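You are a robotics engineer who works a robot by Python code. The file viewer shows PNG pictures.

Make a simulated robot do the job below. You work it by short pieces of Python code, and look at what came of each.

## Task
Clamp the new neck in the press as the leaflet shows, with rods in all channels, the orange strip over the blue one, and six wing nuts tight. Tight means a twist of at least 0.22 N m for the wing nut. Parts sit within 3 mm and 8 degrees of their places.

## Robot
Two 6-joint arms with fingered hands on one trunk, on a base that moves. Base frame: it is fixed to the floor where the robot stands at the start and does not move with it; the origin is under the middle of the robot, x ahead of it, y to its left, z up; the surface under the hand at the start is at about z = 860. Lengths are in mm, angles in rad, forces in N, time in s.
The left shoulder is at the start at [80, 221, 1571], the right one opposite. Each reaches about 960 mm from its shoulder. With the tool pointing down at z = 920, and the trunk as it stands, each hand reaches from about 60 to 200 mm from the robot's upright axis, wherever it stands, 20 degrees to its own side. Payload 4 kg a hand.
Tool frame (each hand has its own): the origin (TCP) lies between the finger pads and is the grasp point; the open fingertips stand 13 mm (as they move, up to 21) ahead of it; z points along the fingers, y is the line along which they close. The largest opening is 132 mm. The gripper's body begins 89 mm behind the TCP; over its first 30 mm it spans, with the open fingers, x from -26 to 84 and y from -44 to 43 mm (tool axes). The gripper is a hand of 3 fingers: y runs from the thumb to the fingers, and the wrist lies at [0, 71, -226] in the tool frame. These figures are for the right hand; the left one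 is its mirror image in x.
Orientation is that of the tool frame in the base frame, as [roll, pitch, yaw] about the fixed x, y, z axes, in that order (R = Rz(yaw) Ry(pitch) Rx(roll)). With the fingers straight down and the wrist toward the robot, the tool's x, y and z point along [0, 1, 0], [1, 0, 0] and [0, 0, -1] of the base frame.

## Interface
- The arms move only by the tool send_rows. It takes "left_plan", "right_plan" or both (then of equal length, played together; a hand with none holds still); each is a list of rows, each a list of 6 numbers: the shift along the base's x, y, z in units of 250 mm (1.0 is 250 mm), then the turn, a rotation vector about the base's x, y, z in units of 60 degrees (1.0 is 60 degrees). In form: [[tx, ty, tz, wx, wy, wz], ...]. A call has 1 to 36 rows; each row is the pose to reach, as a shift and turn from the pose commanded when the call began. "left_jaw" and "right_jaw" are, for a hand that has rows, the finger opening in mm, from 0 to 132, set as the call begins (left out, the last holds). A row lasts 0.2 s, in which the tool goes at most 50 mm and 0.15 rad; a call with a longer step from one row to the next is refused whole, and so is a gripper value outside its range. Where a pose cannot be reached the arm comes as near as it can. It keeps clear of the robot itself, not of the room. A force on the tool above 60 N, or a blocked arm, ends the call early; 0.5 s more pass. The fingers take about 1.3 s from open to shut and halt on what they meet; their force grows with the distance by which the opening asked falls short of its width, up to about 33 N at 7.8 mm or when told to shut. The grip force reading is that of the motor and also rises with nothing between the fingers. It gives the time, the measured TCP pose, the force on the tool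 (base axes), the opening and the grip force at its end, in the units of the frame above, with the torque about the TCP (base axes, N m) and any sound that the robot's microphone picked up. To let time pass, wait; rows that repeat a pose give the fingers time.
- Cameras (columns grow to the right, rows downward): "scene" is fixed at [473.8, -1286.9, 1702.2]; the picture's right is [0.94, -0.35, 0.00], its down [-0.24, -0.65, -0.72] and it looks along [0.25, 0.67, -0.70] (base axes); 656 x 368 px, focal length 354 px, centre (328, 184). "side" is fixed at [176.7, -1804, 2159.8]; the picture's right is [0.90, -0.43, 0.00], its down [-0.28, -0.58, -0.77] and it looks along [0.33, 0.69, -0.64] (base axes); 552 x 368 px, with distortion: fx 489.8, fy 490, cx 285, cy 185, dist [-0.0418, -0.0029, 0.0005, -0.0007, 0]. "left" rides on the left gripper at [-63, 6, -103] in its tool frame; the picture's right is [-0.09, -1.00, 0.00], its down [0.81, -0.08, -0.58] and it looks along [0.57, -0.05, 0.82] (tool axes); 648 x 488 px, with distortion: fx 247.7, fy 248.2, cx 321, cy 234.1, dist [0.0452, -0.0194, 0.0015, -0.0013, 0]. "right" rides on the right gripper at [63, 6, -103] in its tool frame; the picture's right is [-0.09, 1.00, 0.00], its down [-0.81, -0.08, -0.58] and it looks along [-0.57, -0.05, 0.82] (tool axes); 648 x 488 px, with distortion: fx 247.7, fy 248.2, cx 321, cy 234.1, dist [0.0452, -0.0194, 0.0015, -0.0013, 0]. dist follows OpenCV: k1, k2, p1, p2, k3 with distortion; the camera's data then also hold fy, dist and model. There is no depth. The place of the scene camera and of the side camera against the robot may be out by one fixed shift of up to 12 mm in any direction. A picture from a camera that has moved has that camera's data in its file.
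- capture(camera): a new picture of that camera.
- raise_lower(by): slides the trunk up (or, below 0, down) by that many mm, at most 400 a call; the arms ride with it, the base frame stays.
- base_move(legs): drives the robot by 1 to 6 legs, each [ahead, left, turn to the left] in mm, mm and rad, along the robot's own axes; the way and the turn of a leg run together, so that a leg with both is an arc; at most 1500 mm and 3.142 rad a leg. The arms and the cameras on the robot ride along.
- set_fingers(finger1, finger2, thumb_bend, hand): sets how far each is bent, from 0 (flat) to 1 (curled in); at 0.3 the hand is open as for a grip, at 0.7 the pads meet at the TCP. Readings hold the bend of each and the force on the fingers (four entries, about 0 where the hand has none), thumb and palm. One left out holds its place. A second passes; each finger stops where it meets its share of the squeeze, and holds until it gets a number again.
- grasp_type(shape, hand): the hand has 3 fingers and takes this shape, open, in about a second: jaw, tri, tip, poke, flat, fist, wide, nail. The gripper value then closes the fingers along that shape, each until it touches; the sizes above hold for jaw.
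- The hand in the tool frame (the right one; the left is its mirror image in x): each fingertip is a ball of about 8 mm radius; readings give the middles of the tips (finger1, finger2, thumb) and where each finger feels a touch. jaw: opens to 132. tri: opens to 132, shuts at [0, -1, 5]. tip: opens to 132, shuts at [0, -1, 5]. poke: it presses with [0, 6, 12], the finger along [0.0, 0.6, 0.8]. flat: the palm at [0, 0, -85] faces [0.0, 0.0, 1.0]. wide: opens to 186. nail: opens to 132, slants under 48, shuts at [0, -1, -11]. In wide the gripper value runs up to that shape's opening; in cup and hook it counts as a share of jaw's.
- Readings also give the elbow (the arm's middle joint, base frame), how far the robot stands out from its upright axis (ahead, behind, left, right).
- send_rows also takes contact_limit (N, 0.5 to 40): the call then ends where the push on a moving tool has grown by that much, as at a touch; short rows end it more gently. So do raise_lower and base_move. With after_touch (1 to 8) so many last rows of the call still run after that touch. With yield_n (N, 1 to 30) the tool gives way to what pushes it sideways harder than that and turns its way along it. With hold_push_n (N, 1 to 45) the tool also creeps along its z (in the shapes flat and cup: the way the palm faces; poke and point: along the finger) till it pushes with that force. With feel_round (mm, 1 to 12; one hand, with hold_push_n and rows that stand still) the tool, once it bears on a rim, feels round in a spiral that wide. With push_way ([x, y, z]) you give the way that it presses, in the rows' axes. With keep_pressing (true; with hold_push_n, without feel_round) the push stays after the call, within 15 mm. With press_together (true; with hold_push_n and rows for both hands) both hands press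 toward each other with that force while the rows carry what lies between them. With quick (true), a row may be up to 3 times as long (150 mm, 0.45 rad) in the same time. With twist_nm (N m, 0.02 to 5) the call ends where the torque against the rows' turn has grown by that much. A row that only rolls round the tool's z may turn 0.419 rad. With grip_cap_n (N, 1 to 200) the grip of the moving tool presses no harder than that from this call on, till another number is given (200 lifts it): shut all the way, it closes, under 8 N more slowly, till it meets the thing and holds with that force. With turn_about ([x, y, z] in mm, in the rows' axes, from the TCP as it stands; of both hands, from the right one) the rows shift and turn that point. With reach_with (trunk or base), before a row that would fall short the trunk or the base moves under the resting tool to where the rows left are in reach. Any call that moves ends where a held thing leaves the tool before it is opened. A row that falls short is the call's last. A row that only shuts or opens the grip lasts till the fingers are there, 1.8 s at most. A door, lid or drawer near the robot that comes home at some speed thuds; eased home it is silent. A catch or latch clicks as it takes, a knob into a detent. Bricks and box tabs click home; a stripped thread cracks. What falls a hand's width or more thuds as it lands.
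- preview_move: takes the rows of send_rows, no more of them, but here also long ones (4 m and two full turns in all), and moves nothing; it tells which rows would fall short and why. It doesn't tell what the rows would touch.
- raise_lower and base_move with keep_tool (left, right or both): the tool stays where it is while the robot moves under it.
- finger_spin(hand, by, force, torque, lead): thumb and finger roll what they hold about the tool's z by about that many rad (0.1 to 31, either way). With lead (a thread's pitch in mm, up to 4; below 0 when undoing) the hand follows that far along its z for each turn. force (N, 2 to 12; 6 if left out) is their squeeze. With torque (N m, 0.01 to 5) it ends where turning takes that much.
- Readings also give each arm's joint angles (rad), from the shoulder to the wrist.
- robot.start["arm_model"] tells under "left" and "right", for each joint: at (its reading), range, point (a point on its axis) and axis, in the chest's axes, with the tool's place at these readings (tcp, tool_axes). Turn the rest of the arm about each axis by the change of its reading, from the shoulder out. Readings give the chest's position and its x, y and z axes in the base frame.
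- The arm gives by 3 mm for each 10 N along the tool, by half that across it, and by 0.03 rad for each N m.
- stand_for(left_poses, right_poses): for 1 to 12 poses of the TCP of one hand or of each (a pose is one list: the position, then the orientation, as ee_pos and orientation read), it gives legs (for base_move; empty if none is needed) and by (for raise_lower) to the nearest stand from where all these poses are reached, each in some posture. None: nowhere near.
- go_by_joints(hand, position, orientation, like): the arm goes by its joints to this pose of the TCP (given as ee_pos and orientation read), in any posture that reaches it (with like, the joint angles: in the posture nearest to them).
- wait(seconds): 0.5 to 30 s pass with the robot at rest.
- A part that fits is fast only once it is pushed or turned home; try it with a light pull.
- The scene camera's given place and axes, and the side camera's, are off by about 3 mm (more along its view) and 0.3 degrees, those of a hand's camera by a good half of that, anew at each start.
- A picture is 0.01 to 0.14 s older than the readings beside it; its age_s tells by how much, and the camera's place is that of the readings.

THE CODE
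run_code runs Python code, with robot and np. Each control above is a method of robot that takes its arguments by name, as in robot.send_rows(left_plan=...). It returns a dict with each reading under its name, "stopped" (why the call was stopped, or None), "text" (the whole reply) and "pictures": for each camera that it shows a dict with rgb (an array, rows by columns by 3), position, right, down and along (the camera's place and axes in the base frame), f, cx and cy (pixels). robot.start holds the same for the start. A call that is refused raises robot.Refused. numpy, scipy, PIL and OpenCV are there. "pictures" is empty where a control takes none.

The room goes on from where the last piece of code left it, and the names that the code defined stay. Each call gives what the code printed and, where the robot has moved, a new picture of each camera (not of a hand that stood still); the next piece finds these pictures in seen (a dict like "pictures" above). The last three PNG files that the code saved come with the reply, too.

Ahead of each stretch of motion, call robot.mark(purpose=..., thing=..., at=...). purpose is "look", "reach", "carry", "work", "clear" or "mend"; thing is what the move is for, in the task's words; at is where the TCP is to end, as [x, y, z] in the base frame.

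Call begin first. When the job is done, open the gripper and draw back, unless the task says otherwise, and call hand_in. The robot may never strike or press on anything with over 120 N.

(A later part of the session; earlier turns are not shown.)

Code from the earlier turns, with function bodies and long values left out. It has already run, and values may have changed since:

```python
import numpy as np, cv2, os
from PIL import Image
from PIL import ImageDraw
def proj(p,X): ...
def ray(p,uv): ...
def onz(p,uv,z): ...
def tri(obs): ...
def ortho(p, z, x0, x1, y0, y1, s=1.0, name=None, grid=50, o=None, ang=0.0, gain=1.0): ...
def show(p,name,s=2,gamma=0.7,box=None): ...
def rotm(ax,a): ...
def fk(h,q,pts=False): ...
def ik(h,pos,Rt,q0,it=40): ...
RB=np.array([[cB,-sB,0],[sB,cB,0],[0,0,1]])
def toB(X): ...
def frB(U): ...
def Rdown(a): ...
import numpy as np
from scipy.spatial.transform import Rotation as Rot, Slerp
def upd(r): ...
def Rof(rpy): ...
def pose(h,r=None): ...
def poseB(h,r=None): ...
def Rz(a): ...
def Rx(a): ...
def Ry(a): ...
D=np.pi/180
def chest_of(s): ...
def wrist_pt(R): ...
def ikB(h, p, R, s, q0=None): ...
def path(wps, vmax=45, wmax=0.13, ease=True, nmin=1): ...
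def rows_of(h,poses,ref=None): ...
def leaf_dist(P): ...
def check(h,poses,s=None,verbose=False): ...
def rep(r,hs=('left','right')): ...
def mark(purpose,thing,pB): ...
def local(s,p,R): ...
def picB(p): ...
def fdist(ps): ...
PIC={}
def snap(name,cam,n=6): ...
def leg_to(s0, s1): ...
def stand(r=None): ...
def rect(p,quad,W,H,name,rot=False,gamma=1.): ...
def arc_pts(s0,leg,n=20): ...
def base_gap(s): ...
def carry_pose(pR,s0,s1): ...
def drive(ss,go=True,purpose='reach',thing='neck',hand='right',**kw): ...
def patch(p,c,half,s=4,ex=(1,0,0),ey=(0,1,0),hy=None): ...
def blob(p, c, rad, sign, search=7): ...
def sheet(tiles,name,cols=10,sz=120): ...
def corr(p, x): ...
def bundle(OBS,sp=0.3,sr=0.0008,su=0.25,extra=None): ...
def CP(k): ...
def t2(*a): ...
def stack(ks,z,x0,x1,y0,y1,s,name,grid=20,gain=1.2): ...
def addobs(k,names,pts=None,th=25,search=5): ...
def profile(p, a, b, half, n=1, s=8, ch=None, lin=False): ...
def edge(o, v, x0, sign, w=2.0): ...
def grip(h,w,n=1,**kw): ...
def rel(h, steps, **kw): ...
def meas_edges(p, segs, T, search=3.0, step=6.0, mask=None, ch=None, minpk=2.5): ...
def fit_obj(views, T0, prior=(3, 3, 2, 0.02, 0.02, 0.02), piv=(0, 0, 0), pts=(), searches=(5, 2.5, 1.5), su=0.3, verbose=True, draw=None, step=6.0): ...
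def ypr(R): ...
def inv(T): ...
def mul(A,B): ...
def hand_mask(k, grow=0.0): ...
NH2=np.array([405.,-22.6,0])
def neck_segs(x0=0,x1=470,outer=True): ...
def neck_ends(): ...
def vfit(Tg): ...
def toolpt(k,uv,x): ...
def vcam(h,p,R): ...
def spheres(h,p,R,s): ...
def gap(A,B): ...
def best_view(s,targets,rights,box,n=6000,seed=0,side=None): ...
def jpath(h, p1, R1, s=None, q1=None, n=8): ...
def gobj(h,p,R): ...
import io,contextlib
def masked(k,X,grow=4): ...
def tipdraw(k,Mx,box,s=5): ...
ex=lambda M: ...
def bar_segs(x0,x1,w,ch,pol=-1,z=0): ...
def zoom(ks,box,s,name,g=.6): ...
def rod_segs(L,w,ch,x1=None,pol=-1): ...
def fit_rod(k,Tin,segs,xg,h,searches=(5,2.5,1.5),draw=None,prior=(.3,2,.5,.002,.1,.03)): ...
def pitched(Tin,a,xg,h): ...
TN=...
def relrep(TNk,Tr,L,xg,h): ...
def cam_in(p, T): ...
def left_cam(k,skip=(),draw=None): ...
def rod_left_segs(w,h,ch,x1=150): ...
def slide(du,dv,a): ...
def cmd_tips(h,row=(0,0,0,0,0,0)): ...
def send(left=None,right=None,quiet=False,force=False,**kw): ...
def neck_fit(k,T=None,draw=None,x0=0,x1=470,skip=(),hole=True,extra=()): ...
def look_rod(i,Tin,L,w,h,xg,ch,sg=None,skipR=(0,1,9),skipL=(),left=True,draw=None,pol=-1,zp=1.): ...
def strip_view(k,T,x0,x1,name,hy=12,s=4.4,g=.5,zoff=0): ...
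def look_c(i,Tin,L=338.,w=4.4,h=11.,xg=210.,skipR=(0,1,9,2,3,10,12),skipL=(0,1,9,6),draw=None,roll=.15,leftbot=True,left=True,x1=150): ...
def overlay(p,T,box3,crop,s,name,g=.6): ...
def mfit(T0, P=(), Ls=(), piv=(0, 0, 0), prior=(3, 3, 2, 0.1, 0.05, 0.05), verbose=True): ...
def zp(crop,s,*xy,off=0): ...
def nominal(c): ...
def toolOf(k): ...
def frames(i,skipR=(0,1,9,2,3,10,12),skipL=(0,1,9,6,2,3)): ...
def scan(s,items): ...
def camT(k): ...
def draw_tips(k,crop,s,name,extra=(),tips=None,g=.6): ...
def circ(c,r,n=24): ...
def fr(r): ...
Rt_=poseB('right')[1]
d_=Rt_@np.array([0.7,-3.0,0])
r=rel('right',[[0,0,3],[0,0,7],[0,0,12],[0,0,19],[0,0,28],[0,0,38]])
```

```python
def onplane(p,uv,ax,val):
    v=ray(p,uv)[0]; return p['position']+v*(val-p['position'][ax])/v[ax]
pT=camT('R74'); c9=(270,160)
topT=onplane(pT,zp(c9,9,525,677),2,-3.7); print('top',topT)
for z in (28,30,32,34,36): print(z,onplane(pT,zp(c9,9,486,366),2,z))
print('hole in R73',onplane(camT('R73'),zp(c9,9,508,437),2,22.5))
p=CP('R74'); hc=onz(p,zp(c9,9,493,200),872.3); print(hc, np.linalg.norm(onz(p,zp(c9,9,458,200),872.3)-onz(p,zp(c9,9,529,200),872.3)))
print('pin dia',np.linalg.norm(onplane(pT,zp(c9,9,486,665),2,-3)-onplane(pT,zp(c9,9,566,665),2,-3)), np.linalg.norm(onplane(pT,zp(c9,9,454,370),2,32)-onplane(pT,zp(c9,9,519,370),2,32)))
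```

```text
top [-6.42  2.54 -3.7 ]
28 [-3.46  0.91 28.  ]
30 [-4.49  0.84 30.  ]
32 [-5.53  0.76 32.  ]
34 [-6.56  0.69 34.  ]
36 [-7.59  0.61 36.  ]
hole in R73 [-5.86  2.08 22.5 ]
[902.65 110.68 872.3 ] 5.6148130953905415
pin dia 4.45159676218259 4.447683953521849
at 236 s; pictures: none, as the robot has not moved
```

```python
def align(Rnom,dT):
    d=Rnom@(dT/np.linalg.norm(dT)); ax=np.cross(d,[0,0,-1.]); return Rot.from_rotvec(ax).as_matrix()@Rnom
botT=np.array([-5.9,0.75,32.6]); dT=botT-topT
Rh2=align(Rdown(311*D),dT); H2=TN[0]+TN[1]@np.array([NH2[0],NH2[1],0]); print(H2,Rh2[:,2])
g=H2+[0,0,8]-Rh2@botT
p,R=poseB('right')
wps=[(p,R),([880,106,965],Rdown(196*D)),([740,100,985],Rdown(235*D)),([590,85,985],Rdown(283*D)),(g+[30,3,28],Rh2),(g+[4,0,12],Rh2),(g,Rh2)]
wps=[(np.array(a,float),b) for a,b in wps]
ps=path(wps,vmax=38,wmax=0.12); print(len(ps),g); 
r=send(right=ps); fr(r)
snap('R75','right',10); draw_tips('R75',(270,150,390,260),9,'a.png',g=.6)
```

```text
[452.24  67.9  910.6 ] [ 0.02 -0.05 -1.  ]
21 [455.5   73.85 951.03]
right p [455.46  74.68 951.4 ] yaw -49.23 z [  23.  -53. -998.] F [ 0.16 -0.54 -0.6 ] T [ 0.03 -0.01  0.01] w 23.0 gf 5.0
stand [ 627.87 -224.12   90.02 1486.5 ] t 240.4
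240.4 [[12.4, 31.0, 5.1], [-12.1, 7.9, 3.1], [0.4, -5.6, 2.3]] [0.56, 0.71, 0.73] [0.0, 5.5, 0.0, 0.1, 5.5, 0.1] [None, [-8.5, 4.3, 2.7], [-5.0, 0.2, 3.0]] [ 0.16 -0.54 -0.6 ]
at 240 s; pictures: scene, right, side, a.png
```

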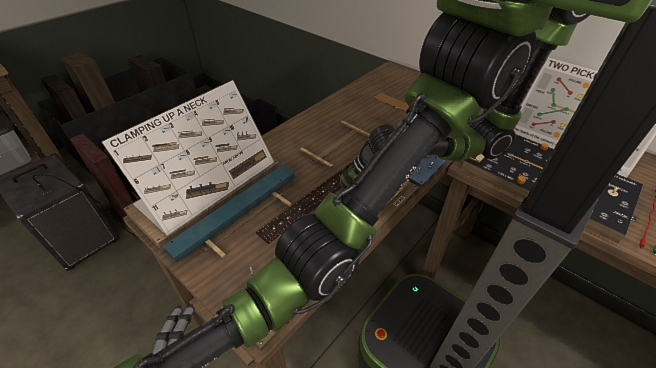

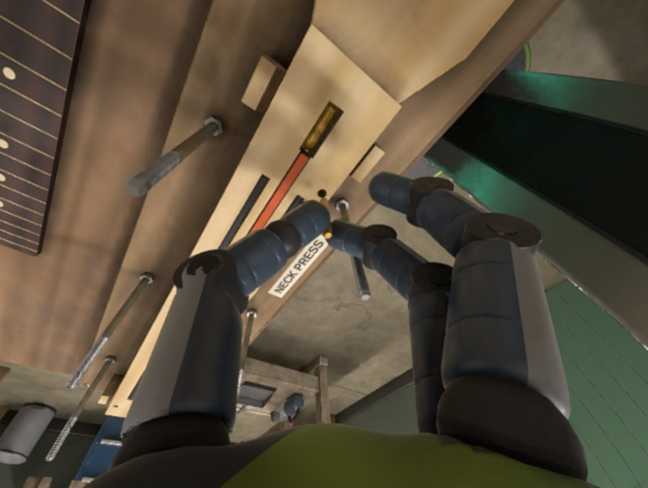

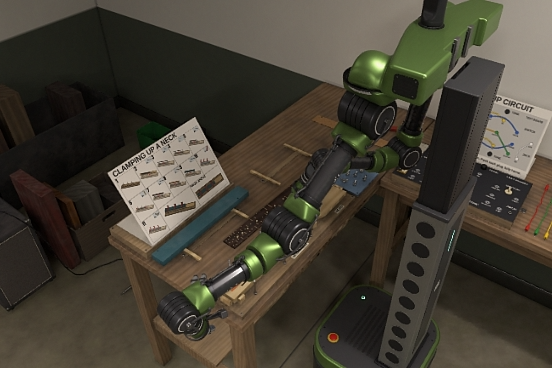

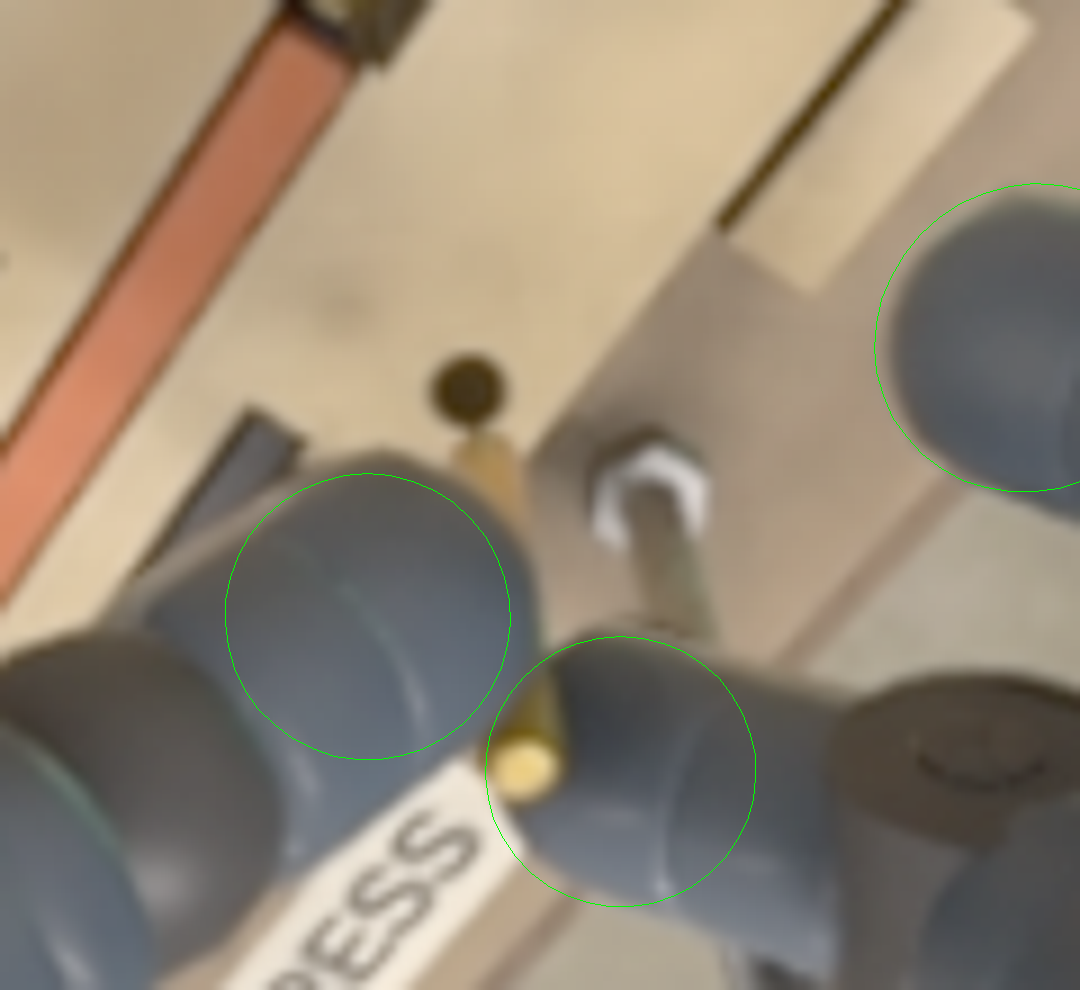

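```python
def dark_centre(k,uv,rad=7):
    g=PIC[k]['rgb'].astype(float).mean(2); x0,y0=int(round(uv[0])),int(round(uv[1])); sub=g[y0-rad:y0+rad+1,x0-rad:x0+rad+1]
    lo,hi=np.percentile(sub,3),np.percentile(sub,80); wgt=np.clip((hi-sub)/(hi-lo)-.35,0,.3); Y,X=np.mgrid[-rad:rad+1,-rad:rad+1]; wgt*=(X*X+Y*Y<=(rad-1)**2)
    return np.array([x0+(wgt*X).sum()/wgt.sum(),y0+(wgt*Y).sum()/wgt.sum()]),np.sqrt(wgt.sum()/.3/np.pi)
c9=(270,150); uv,rr=dark_centre('R75',zp(c9,9,468,390),6); print(uv,zp(c9,9,468,390),rr)
p=CP('R75'); Gt=toolOf('R75'); hw=onz(p,uv,910.6); bw=Gt[0]+Gt[1]@botT; print(hw,bw,hw-bw)
print('hole dia',np.linalg.norm(onz(p,uv+[rr,0],910.6)-onz(p,uv-[rr,0],910.6)))
d_=hw-bw+[0,0,2.0]
r=rel('right',[d_*[.8,.8,.5],d_,d_]); fr(r)
snap('R76','right',10); zoom(['R75','R76'],(305,180,345,220),18,'a.png')
```

```text
[321.58 193.19] [321.5  192.83] 4.243602075491255
[451.97  66.91 910.6 ] [452.03  66.11 919.46] [-0.06  0.79 -8.86]
hole dia 5.490902999141013
right p [454.68  74.07 944.4 ] yaw -49.23 z [  23.  -53. -998.] F [ 0.62 -0.11  0.6 ] T [ 0.    0.   -0.01] w 23.0 gf 5.4
stand [ 627.64 -224.11   90.02 1486.5 ] t 241.2
241.2 [[12.4, 31.0, 5.1], [-12.1, 7.9, 3.1], [0.4, -5.6, 2.3]] [0.56, 0.71, 0.73] [0.1, 5.4, 0.0, 0.1, 5.5, 0.1] [None, [-7.5, 3.9, 3.3], [-5.4, 0.2, 3.1]] [ 0.62 -0.11  0.6 ]
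at 241 s; pictures: scene, right, side, a.png
```

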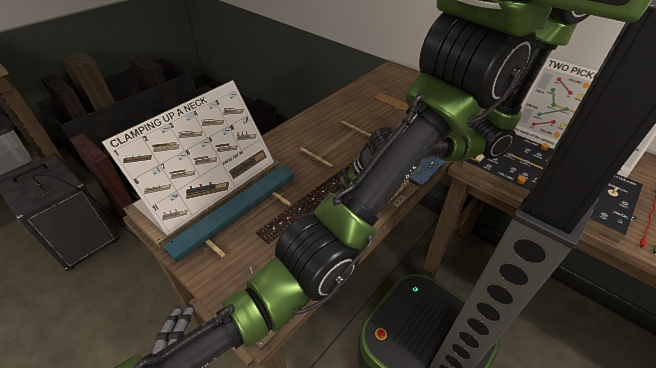

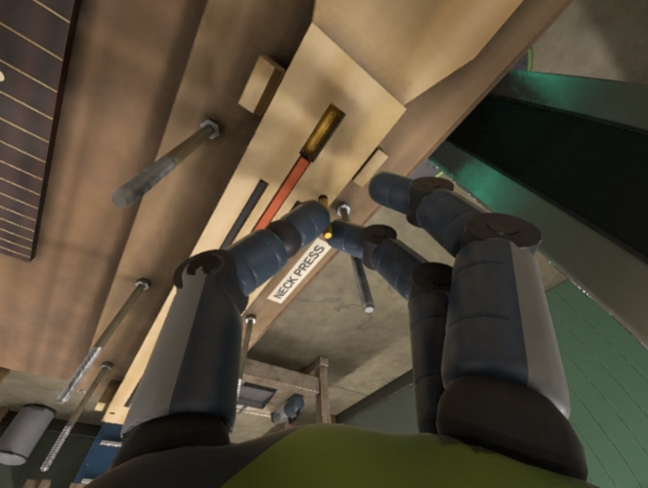

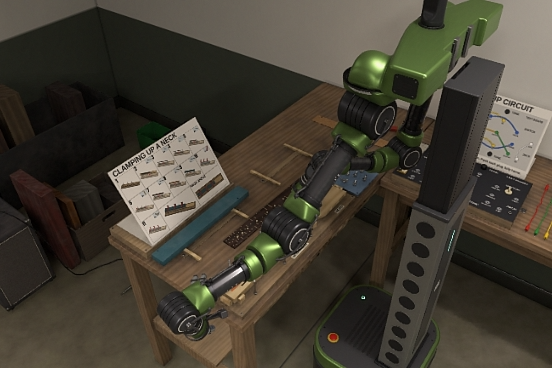

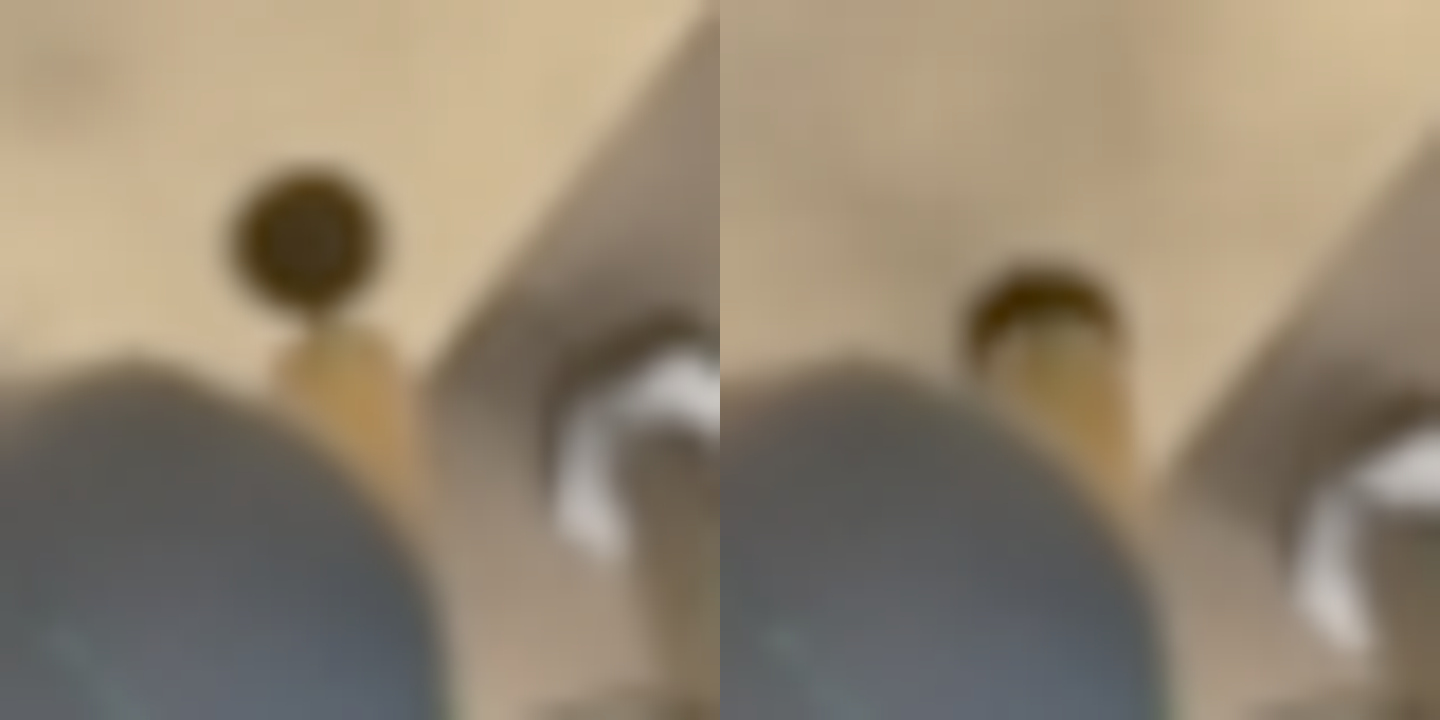

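```python
Rt_=poseB('right')[1]; dl=Rt_@np.array([0.25,-0.28,0]); dl[2]=0
r=rel('right',[dl+[0,0,-z] for z in (0.8,2,3.2,4.5,6,8,10,12)],contact_limit=1.5); fr(r); print(r['stopped'])
snap('R77','right',10); zoom(['R76','R77'],(295,175,355,250),12,'a.png')
```

```text
STOPPED: stopped in row 6 (right hand): the force on the tool changed by as much as was asked; the commanded pose now lies on the row's line, as far along as the tool got
right p [454.08  74.85 939.9 ] yaw -49.23 z [  23.  -53. -998.] F [-0.35  0.19  0.2 ] T [ 0.01 -0.   -0.01] w 22.7 gf 5.2
stand [ 627.47 -224.02   90.02 1486.5 ] t 242.9
242.9 [[12.4, 31.0, 5.1], [-12.1, 7.9, 3.1], [0.4, -5.6, 2.3]] [0.56, 0.71, 0.73] [0.0, 5.8, 0.1, 0.0, 5.8, 0.0] [None, [-8.0, 4.0, 3.0], [-4.9, -0.1, 2.9]] [-0.35  0.19  0.2 ]
stopped in row 6 (right hand): the force on the tool changed by as much as was asked; the commanded pose now lies on the row's line, as far along as the tool got
at 243 s; pictures: scene, right, side, a.png
```

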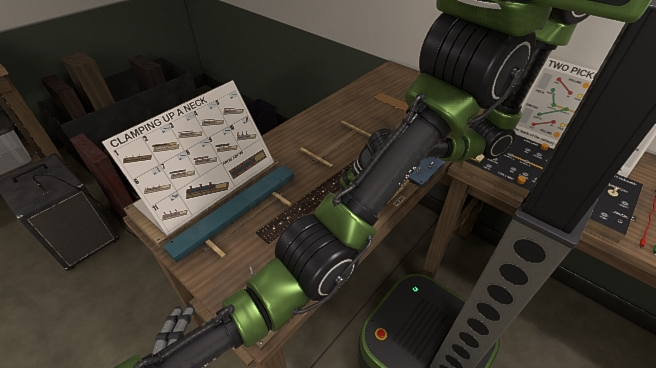

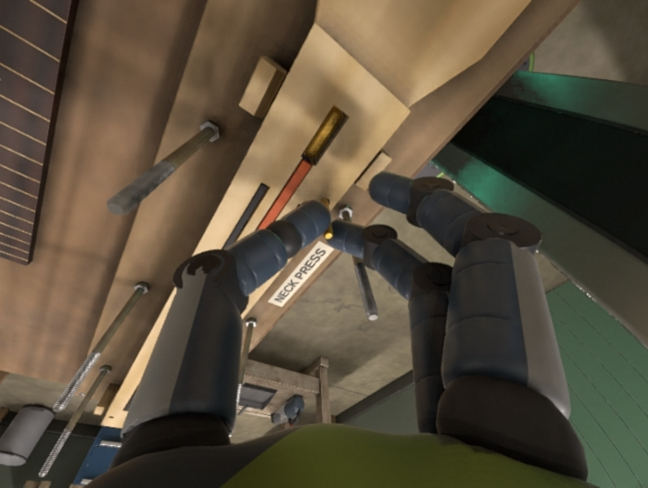

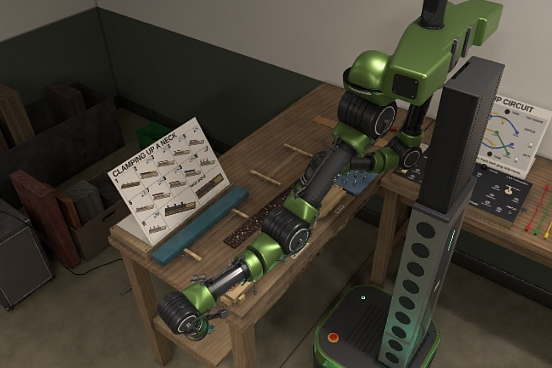

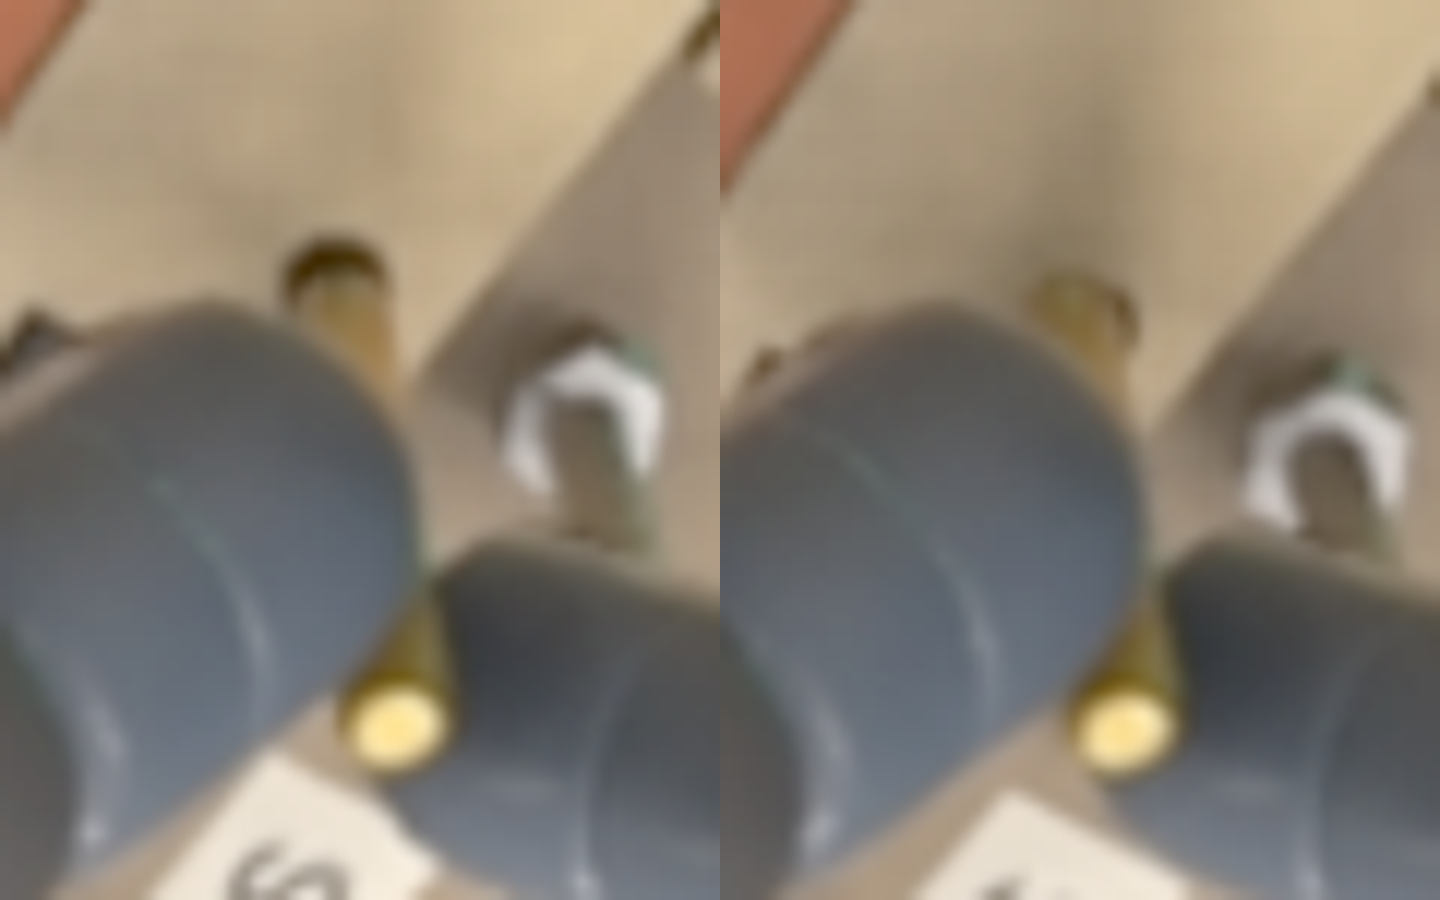

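```python
def nfit(k,extra=(),skip=(0,1,2,3,4,5,9,10,11,12,13,8),T=None,draw=None):
    ex=[([425,-3.9,0],[448,-3.9,0],[0,-1,0],1)][:0]+list(extra)
    return neck_fit(k,T=T,skip=skip,extra=ex,draw=draw)
def plane_track(k0,k1,z,box,mask_grow=4):
    # in-plane shift between two top views of the same flat patch
    A=ortho(CP(k0),z,*box,4).astype(np.float32).mean(2); B=ortho(CP(k1),z,*box,4).astype(np.float32).mean(2)
    W=np.eye(2,3,dtype=np.float32); cc,W=cv2.findTransformECC(A,B,W,cv2.MOTION_TRANSLATION,(3,200,1e-6),None,5); return np.array([W[0,2],-W[1,2]])/4,cc
box=(462,505,70,108)
for k in ('R76','R77'):
    sh,cc=plane_track('R75',k,910.6,box); hk=np.r_[hw[:2]+sh,910.6]; p=CP(k); Gt=toolOf(k)
    print(k,sh,cc,'hole px zoom12',(proj(p,hk)+.5-[295,175])*12,'hole tool',Gt[1].T@(hk-Gt[0]),Gt[0])
zoom(['R77'],(312,188,340,216),36,'a.png',g=.8)
stack(['R75','R77'],910.6,430,510,55,115,10,'b.png',10)
```

```text
R76 [1.37 0.45] 0.9340696124986371 hole px zoom12 [339.93 284.52] hole tool [-5.3   0.38 34.24] [456.32  72.94 944.67]
R77 [ 1.13 -0.56] 0.8843245237684592 hole px zoom12 [368.2  320.05] hole tool [-6.07  1.75 31.53] [455.84  73.28 941.88]
at 243 s; pictures: a.png, b.png
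```

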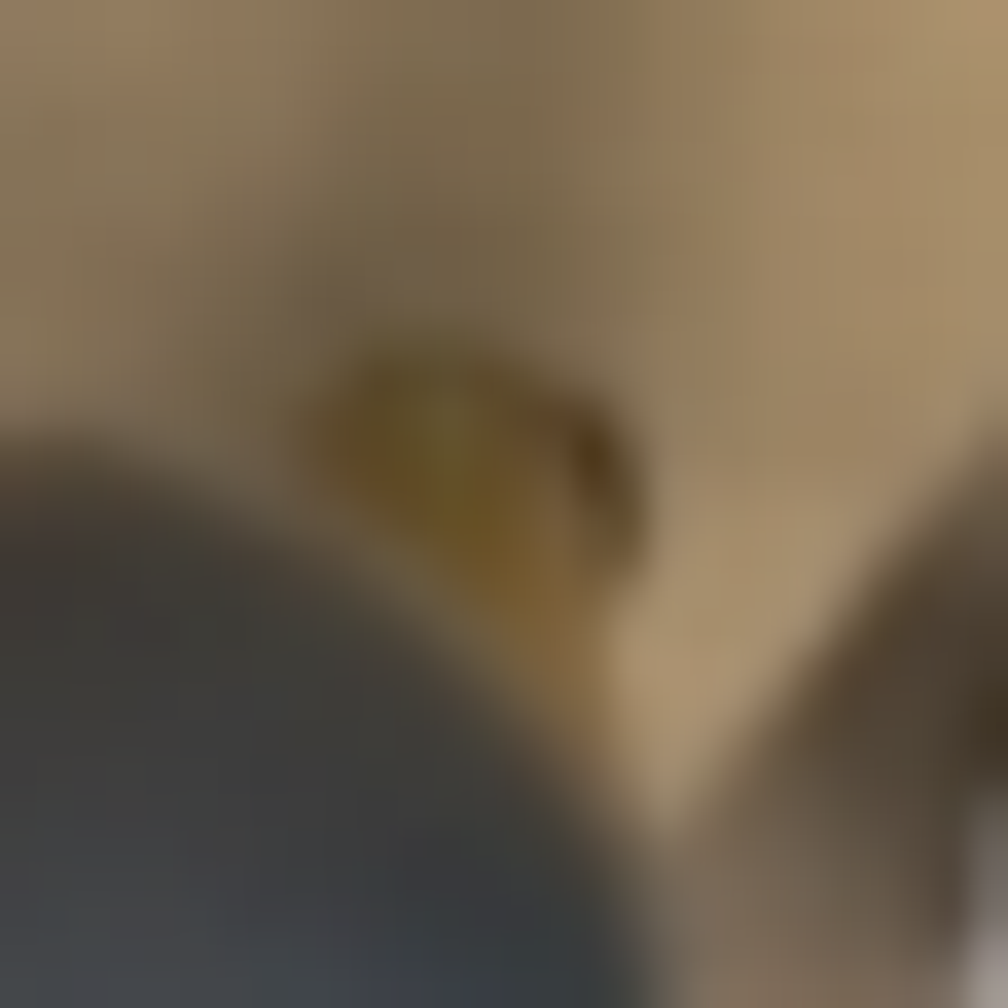

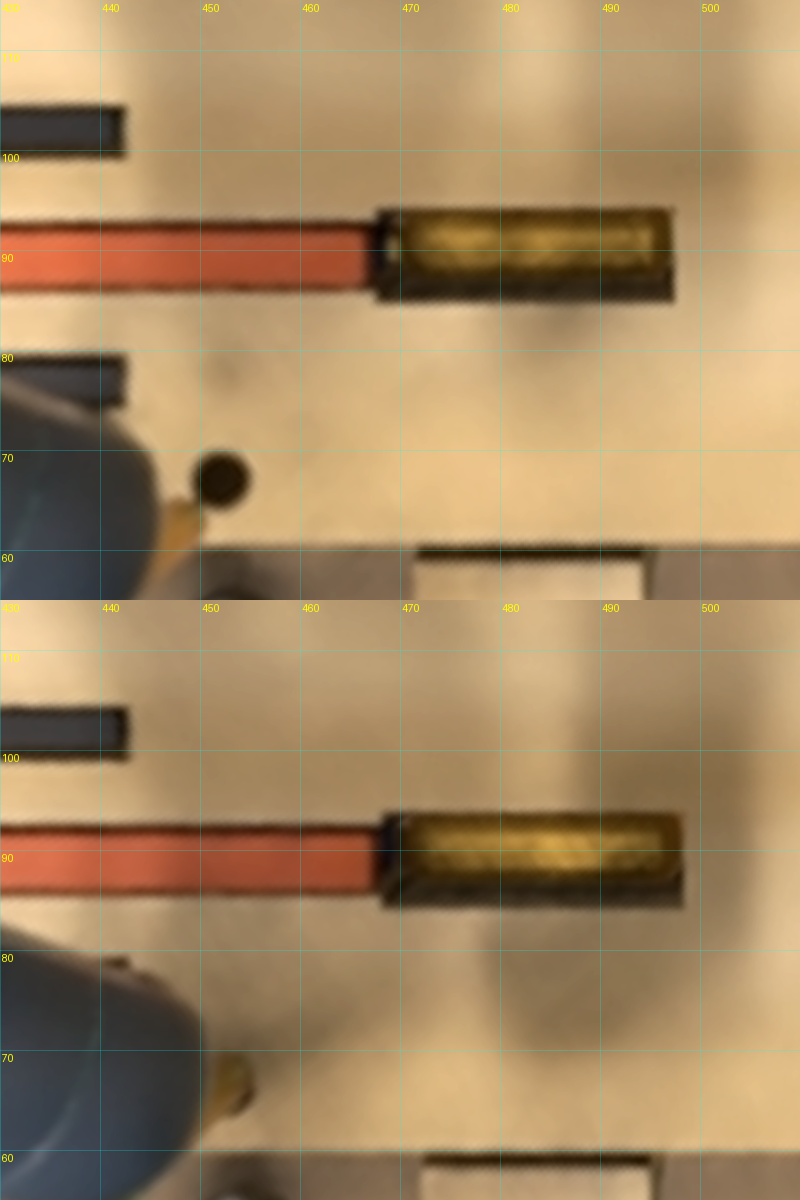

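```python
Rt_=poseB('right')[1]; dl=Rt_@np.array([-0.6,0.9,0]); dl[2]=0
r=rel('right',[dl*.7+[0,0,.6],dl+[0,0,.6],dl+[0,0,.6]]); fr(r)
snap('R78','right',10); zoom(['R77','R78'],(312,188,340,216),25,'a.png',g=.8)
for k in ('R78',):
    sh,cc=plane_track('R75',k,910.6,box); hk=np.r_[hw[:2]+sh,910.6]; p=CP(k); Gt=toolOf(k)
    print(k,sh,cc,'hole px zoom25',(proj(p,hk)+.5-[312,188])*25,'hole tool',Gt[1].T@(hk-Gt[0]),Gt[0])
```

```text
right p [454.33  74.26 939.7 ] yaw -49.18 z [  21.  -52. -998.] F [-1.16 -0.06  1.1 ] T [ 0.03  0.02 -0.03] w 22.7 gf 5.9
stand [ 627.6  -224.2    90.02 1486.5 ] t 243.7
243.7 [[12.4, 31.0, 5.1], [-12.1, 7.9, 3.1], [0.4, -5.6, 2.3]] [0.56, 0.71, 0.73] [0.0, 5.8, 0.0, 0.0, 5.9, 0.0] [None, [-7.9, 4.4, 1.6], [-5.2, 0.1, 2.4]] [-1.16 -0.06  1.1 ]
R78 [ 1.3  -0.19] 0.8747331321241385 hole px zoom25 [317.4  364.39] hole tool [-5.24  1.18 28.9 ] [455.87  72.55 939.29]
at 244 s; pictures: scene, side, a.png
```

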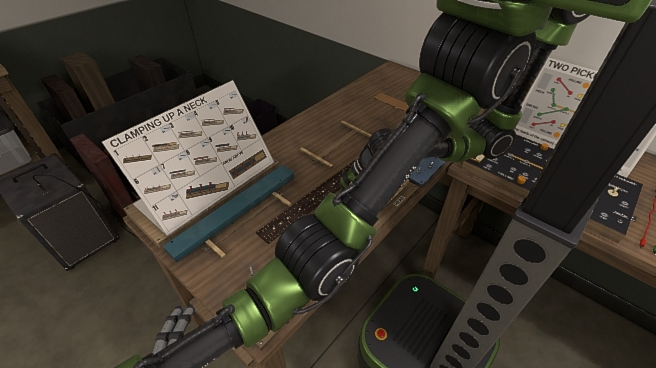

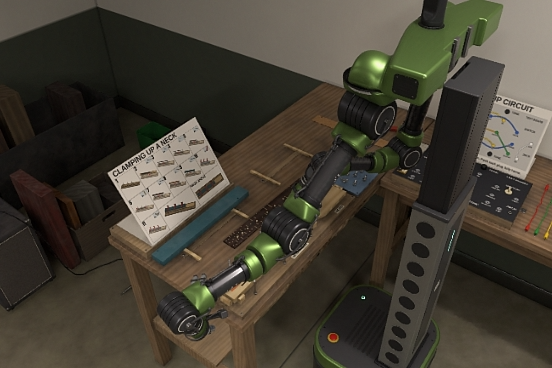

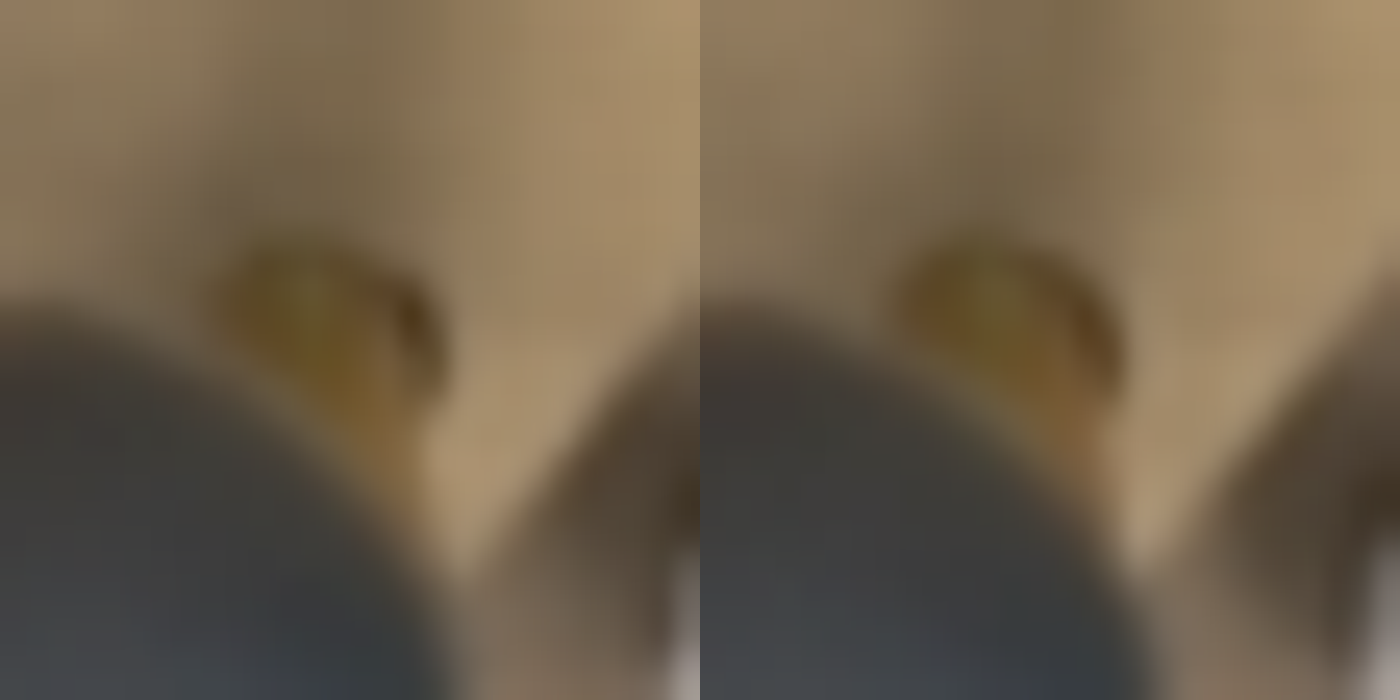

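```python
pocket=[([423,5,0],[448,5,0],[0,1,0],1),([423,-5,0],[448,-5,0],[0,-1,0],1),([450,-4,0],[450,4,0],[1,0,0],1)]
sg=[([300,3.4,0],[417,3.4,0],[0,1,0],1),([380,-3.4,0],[417,-3.4,0],[0,-1,0],1),([100,29,0],[465,29,0],[0,1,0],-1),([410,-29,0],[465,-29,0],[0,-1,0],-1),([395,11,0],[395,14,0],[1,0,0],1),([340,15.1,0],[393,15.1,0],[0,1,0],1)]+pocket
for k in ('R75','R76','R77','R78'):
    with contextlib.redirect_stdout(io.StringIO()) as f:
        T=fit_obj([(CP(k),sg,hand_mask(k,3))],TN,piv=(410,0,0),prior=(3,3,3,.004,.004,.006),searches=(4,2,1.5),step=2.,draw='a.png')
    G=mul(inv(T),toolOf(k)); print(k,f.getvalue().split('\n')[0]); print('   tool',G[0],'pin bottom',G[0]+G[1]@botT, 'hole px z25',(proj(CP(k),T[0]+T[1]@[405,-22.6,0])+.5-[312,188])*25)
print((uv+.5-[312,188])*25)
```

```text
R75   seg res px 0:-0.25(23) 1:-0.64(17) 2:0.02(99) 3:-0.01(44) 4:0.14(2) 5:-0.16(14) 6:0.48(24) 7:0.42(23) 8:-0.02(7) | mad 0.15
   tool [407.98 -17.09  41.85] pin bottom [404.74 -23.24   9.45] hole px z25 [262.55 125.74]
R76   seg res px 0:-0.26(24) 1:-0.70(17) 2:0.01(103) 3:0.01(39) 4:0.09(2) 5:-0.16(16) 6:0.49(25) 7:0.39(24) 8:-0.03(8) | mad 0.14
   tool [407.84 -17.03  34.4 ] pin bottom [404.6  -23.19   2.01] hole px z25 [285.37 256.96]
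R77   seg res px 0:-0.24(20) 1:-0.68(13) 2:0.00(102) 3:-0.01(33) 4:0.08(2) 5:-0.21(11) 6:0.52(25) 7:0.33(24) 8:-0.04(8) | mad 0.13
   tool [407.54 -15.99  30.42] pin bottom [404.33 -22.12  -1.98] hole px z25 [338.   346.57]
R78   seg res px 0:-0.26(22) 1:-0.70(15) 2:0.02(103) 3:0.00(35) 4:0.15(2) 5:-0.17(13) 6:0.51(25) 7:0.35(24) 8:-0.07(8) | mad 0.14
   tool [407.77 -16.55  30.3 ] pin bottom [404.48 -22.68  -2.1 ] hole px z25 [315.81 342.66]
[252.1  142.15]
at 244 s; pictures: a.png
```

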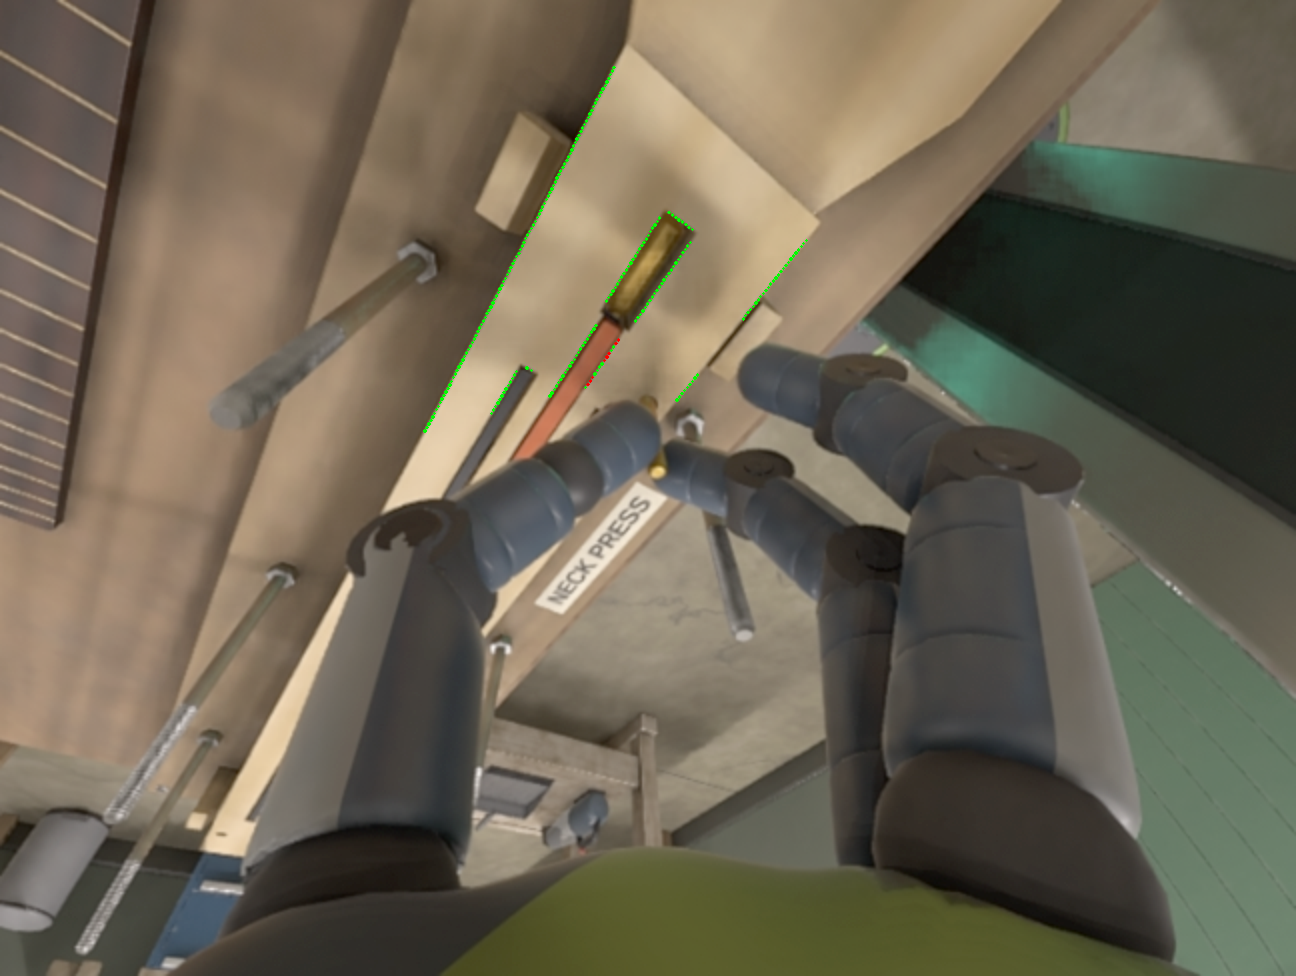

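```python
Rt_=poseB('right')[1]; dl=Rt_@np.array([-0.9,0.55,0]); dl[2]=0
r=rel('right',[dl*.6+[0,0,.5],dl+[0,0,.5],dl+[0,0,0],dl+[0,0,-1],dl*.8+[0,0,-2.2],dl*.7+[0,0,-3.6],dl*.7+[0,0,-5]],contact_limit=2.5); fr(r); print(r['stopped'])
snap('R79','right',10); zoom(['R78','R79'],(305,182,345,245),17,'a.png',g=.8)
def pin_state(k):
    with contextlib.redirect_stdout(io.StringIO()) as f:
        T=fit_obj([(CP(k),sg,hand_mask(k,3))],TN,piv=(410,0,0),prior=(3,3,3,.004,.004,.006),searches=(4,2,1.5),step=2.)
    G=mul(inv(T),toolOf(k)); print(k,'tool',G[0],'pin bottom',G[0]+G[1]@botT); return T,G
pin_state('R79');
```

```text
STOPPED: stopped in row 7 (right hand): the force on the tool changed by as much as was asked; the commanded pose now lies on the row's line, as far along as the tool got
right p [455.61  71.99 938.9 ] yaw -49.35 z [  25.  -55. -998.] F [ 0.62 -0.11  0.8 ] T [-0.04 -0.    0.01] w 22.9 gf 6.4
stand [ 627.55 -224.06   90.02 1486.5 ] t 245.5
245.5 [[12.4, 31.0, 5.1], [-12.1, 7.9, 3.1], [0.4, -5.6, 2.3]] [0.56, 0.7, 0.73] [0.0, 5.9, 0.1, 0.0, 6.0, 0.0] [None, [-7.9, 3.9, 1.7], [-5.3, -0.4, 3.4]] [ 0.62 -0.11  0.8 ]
stopped in row 7 (right hand): the force on the tool changed by as much as was asked; the commanded pose now lies on the row's line, as far along as the tool got
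R79 tool [407.76 -17.41  30.12] pin bottom [404.54 -23.59  -2.28]
at 245 s; pictures: scene, side, a.png
```

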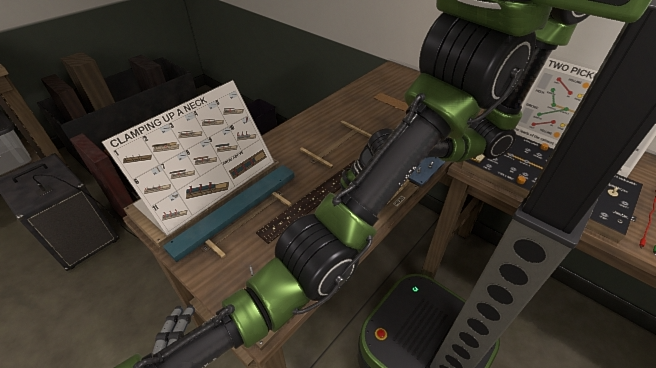

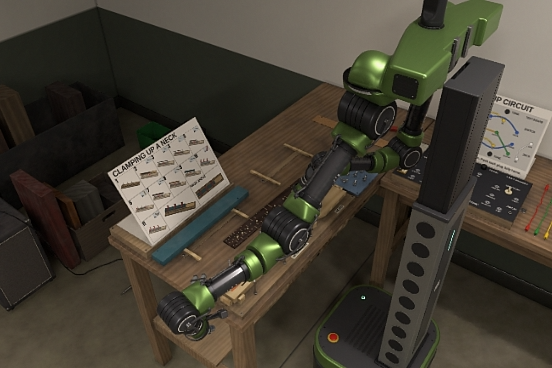

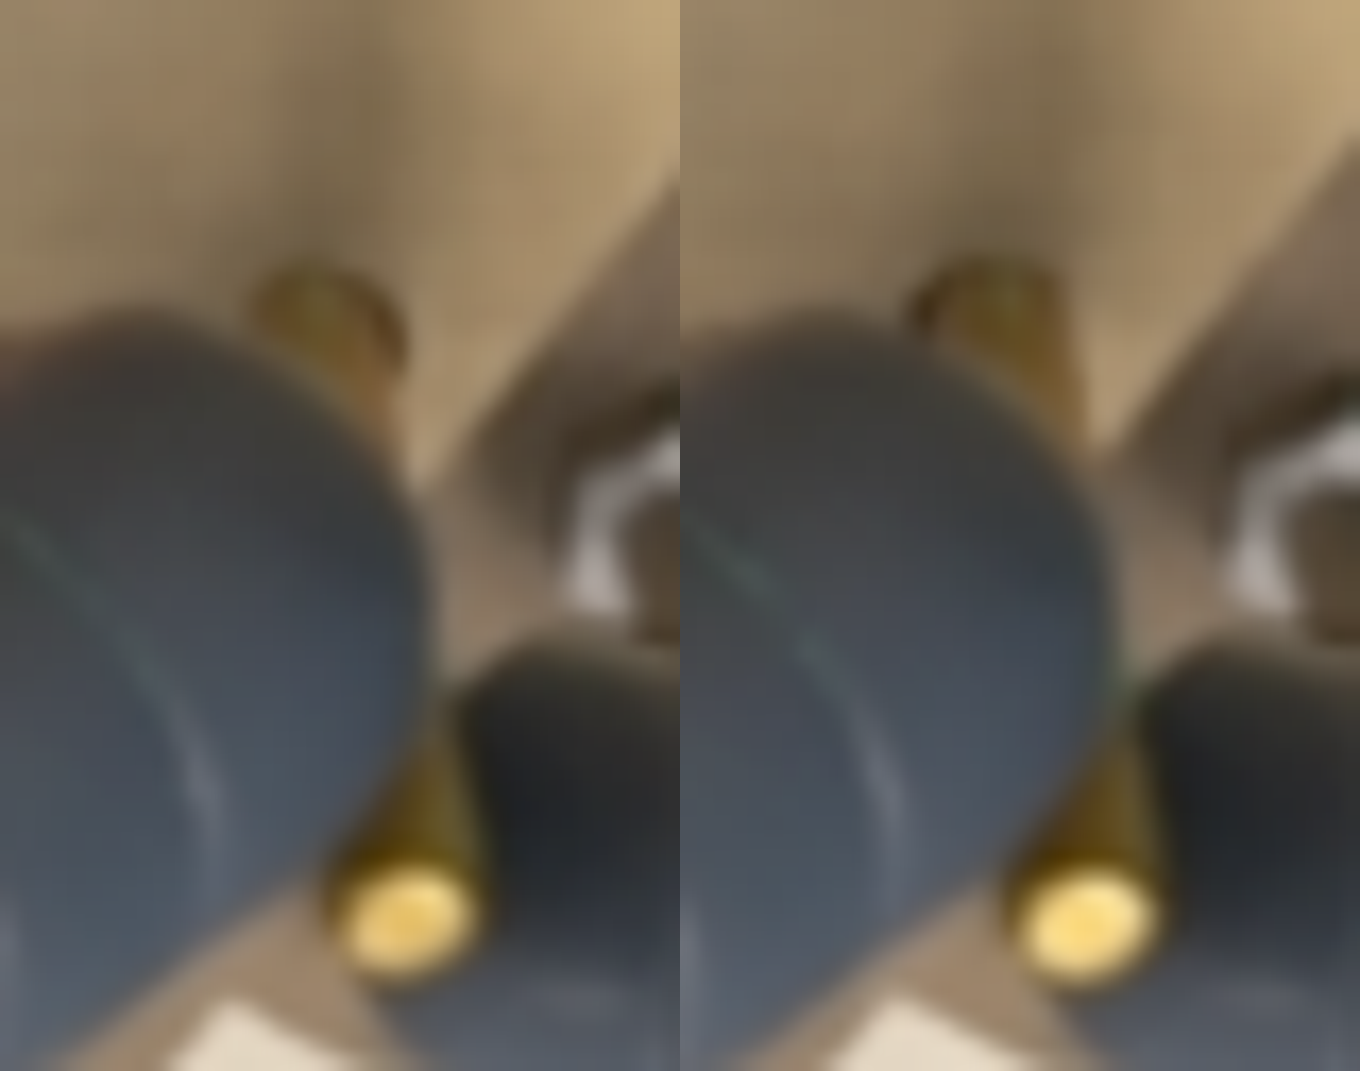

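```python
HO=np.array([-10,16])/25
def hole_px(k,T): return proj(CP(k),T[0]+T[1]@[405,-22.6,0])+HO
T,G=pin_state('R79'); hp=hole_px('R79',T); print((hp+.5-[305,182])*17)
pT=camT('R79'); botT=onplane(pT,zp((305,182),17,325,316),2,30.4); print(botT)
hN=onz(cam_in(CP('R79'),T),hp,0); print('hole',hN,'pin',G[0]+G[1]@botT)
d_=hN-(G[0]+G[1]@botT); d_[2]=0; print(d_)
r=rel('right',[[0,0,1.5],d_+[0,0,2],d_+[0,0,2]]); fr(r)
snap('R80','right',10); T,G=pin_state('R80')
def pin_draw(k,T,name='a.png',crop=(310,186,340,216),s=32):
    p=CP(k); I=Image.fromarray((255*(p['rgb'][crop[1]:crop[3],crop[0]:crop[2]]/255.)**.8).astype(np.uint8)).resize((int((crop[2]-crop[0])*s),int((crop[3]-crop[1])*s)),Image.BICUBIC); d=ImageDraw.Draw(I)
    d.line([tuple(x) for x in (proj(cam_in(p,T),circ(hN,2.75))+.5-crop[:2])*s],fill=(0,255,0))
    d.line([tuple(x) for x in (proj(camT(k),circ(botT,2.25))+.5-crop[:2])*s],fill=(255,0,0)); I.save(name)
pin_draw('R80',T)
```

```text
R79 tool [407.76 -17.41  30.12] pin bottom [404.54 -23.59  -2.28]
[305.85 336.94]
[-4.65  0.9  30.4 ]
hole [404.51 -22.65   0.  ] pin [405.53 -22.77  -0.09]
[-1.03  0.12  0.  ]
right p [454.44  73.18 942.5 ] yaw -49.35 z [  25.  -55. -998.] F [ 0.35 -0.19  0.  ] T [ 0.02 -0.01  0.02] w 22.7 gf 5.1
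stand [ 627.55 -224.06   90.02 1486.5 ] t 246.2
246.2 [[12.4, 31.0, 5.1], [-12.7, 8.7, 2.0], [0.4, -5.6, 2.3]] [0.56, 0.7, 0.73] [0.0, 5.7, 0.0, 0.1, 5.8, 0.0] [None, [-8.1, 3.7, 3.5], [-4.4, -0.6, 3.1]] [ 0.35 -0.19  0.  ]
R80 tool [406.61 -17.68  31.82] pin bottom [404.41 -23.     1.6 ]
at 246 s; pictures: scene, side, a.png
```

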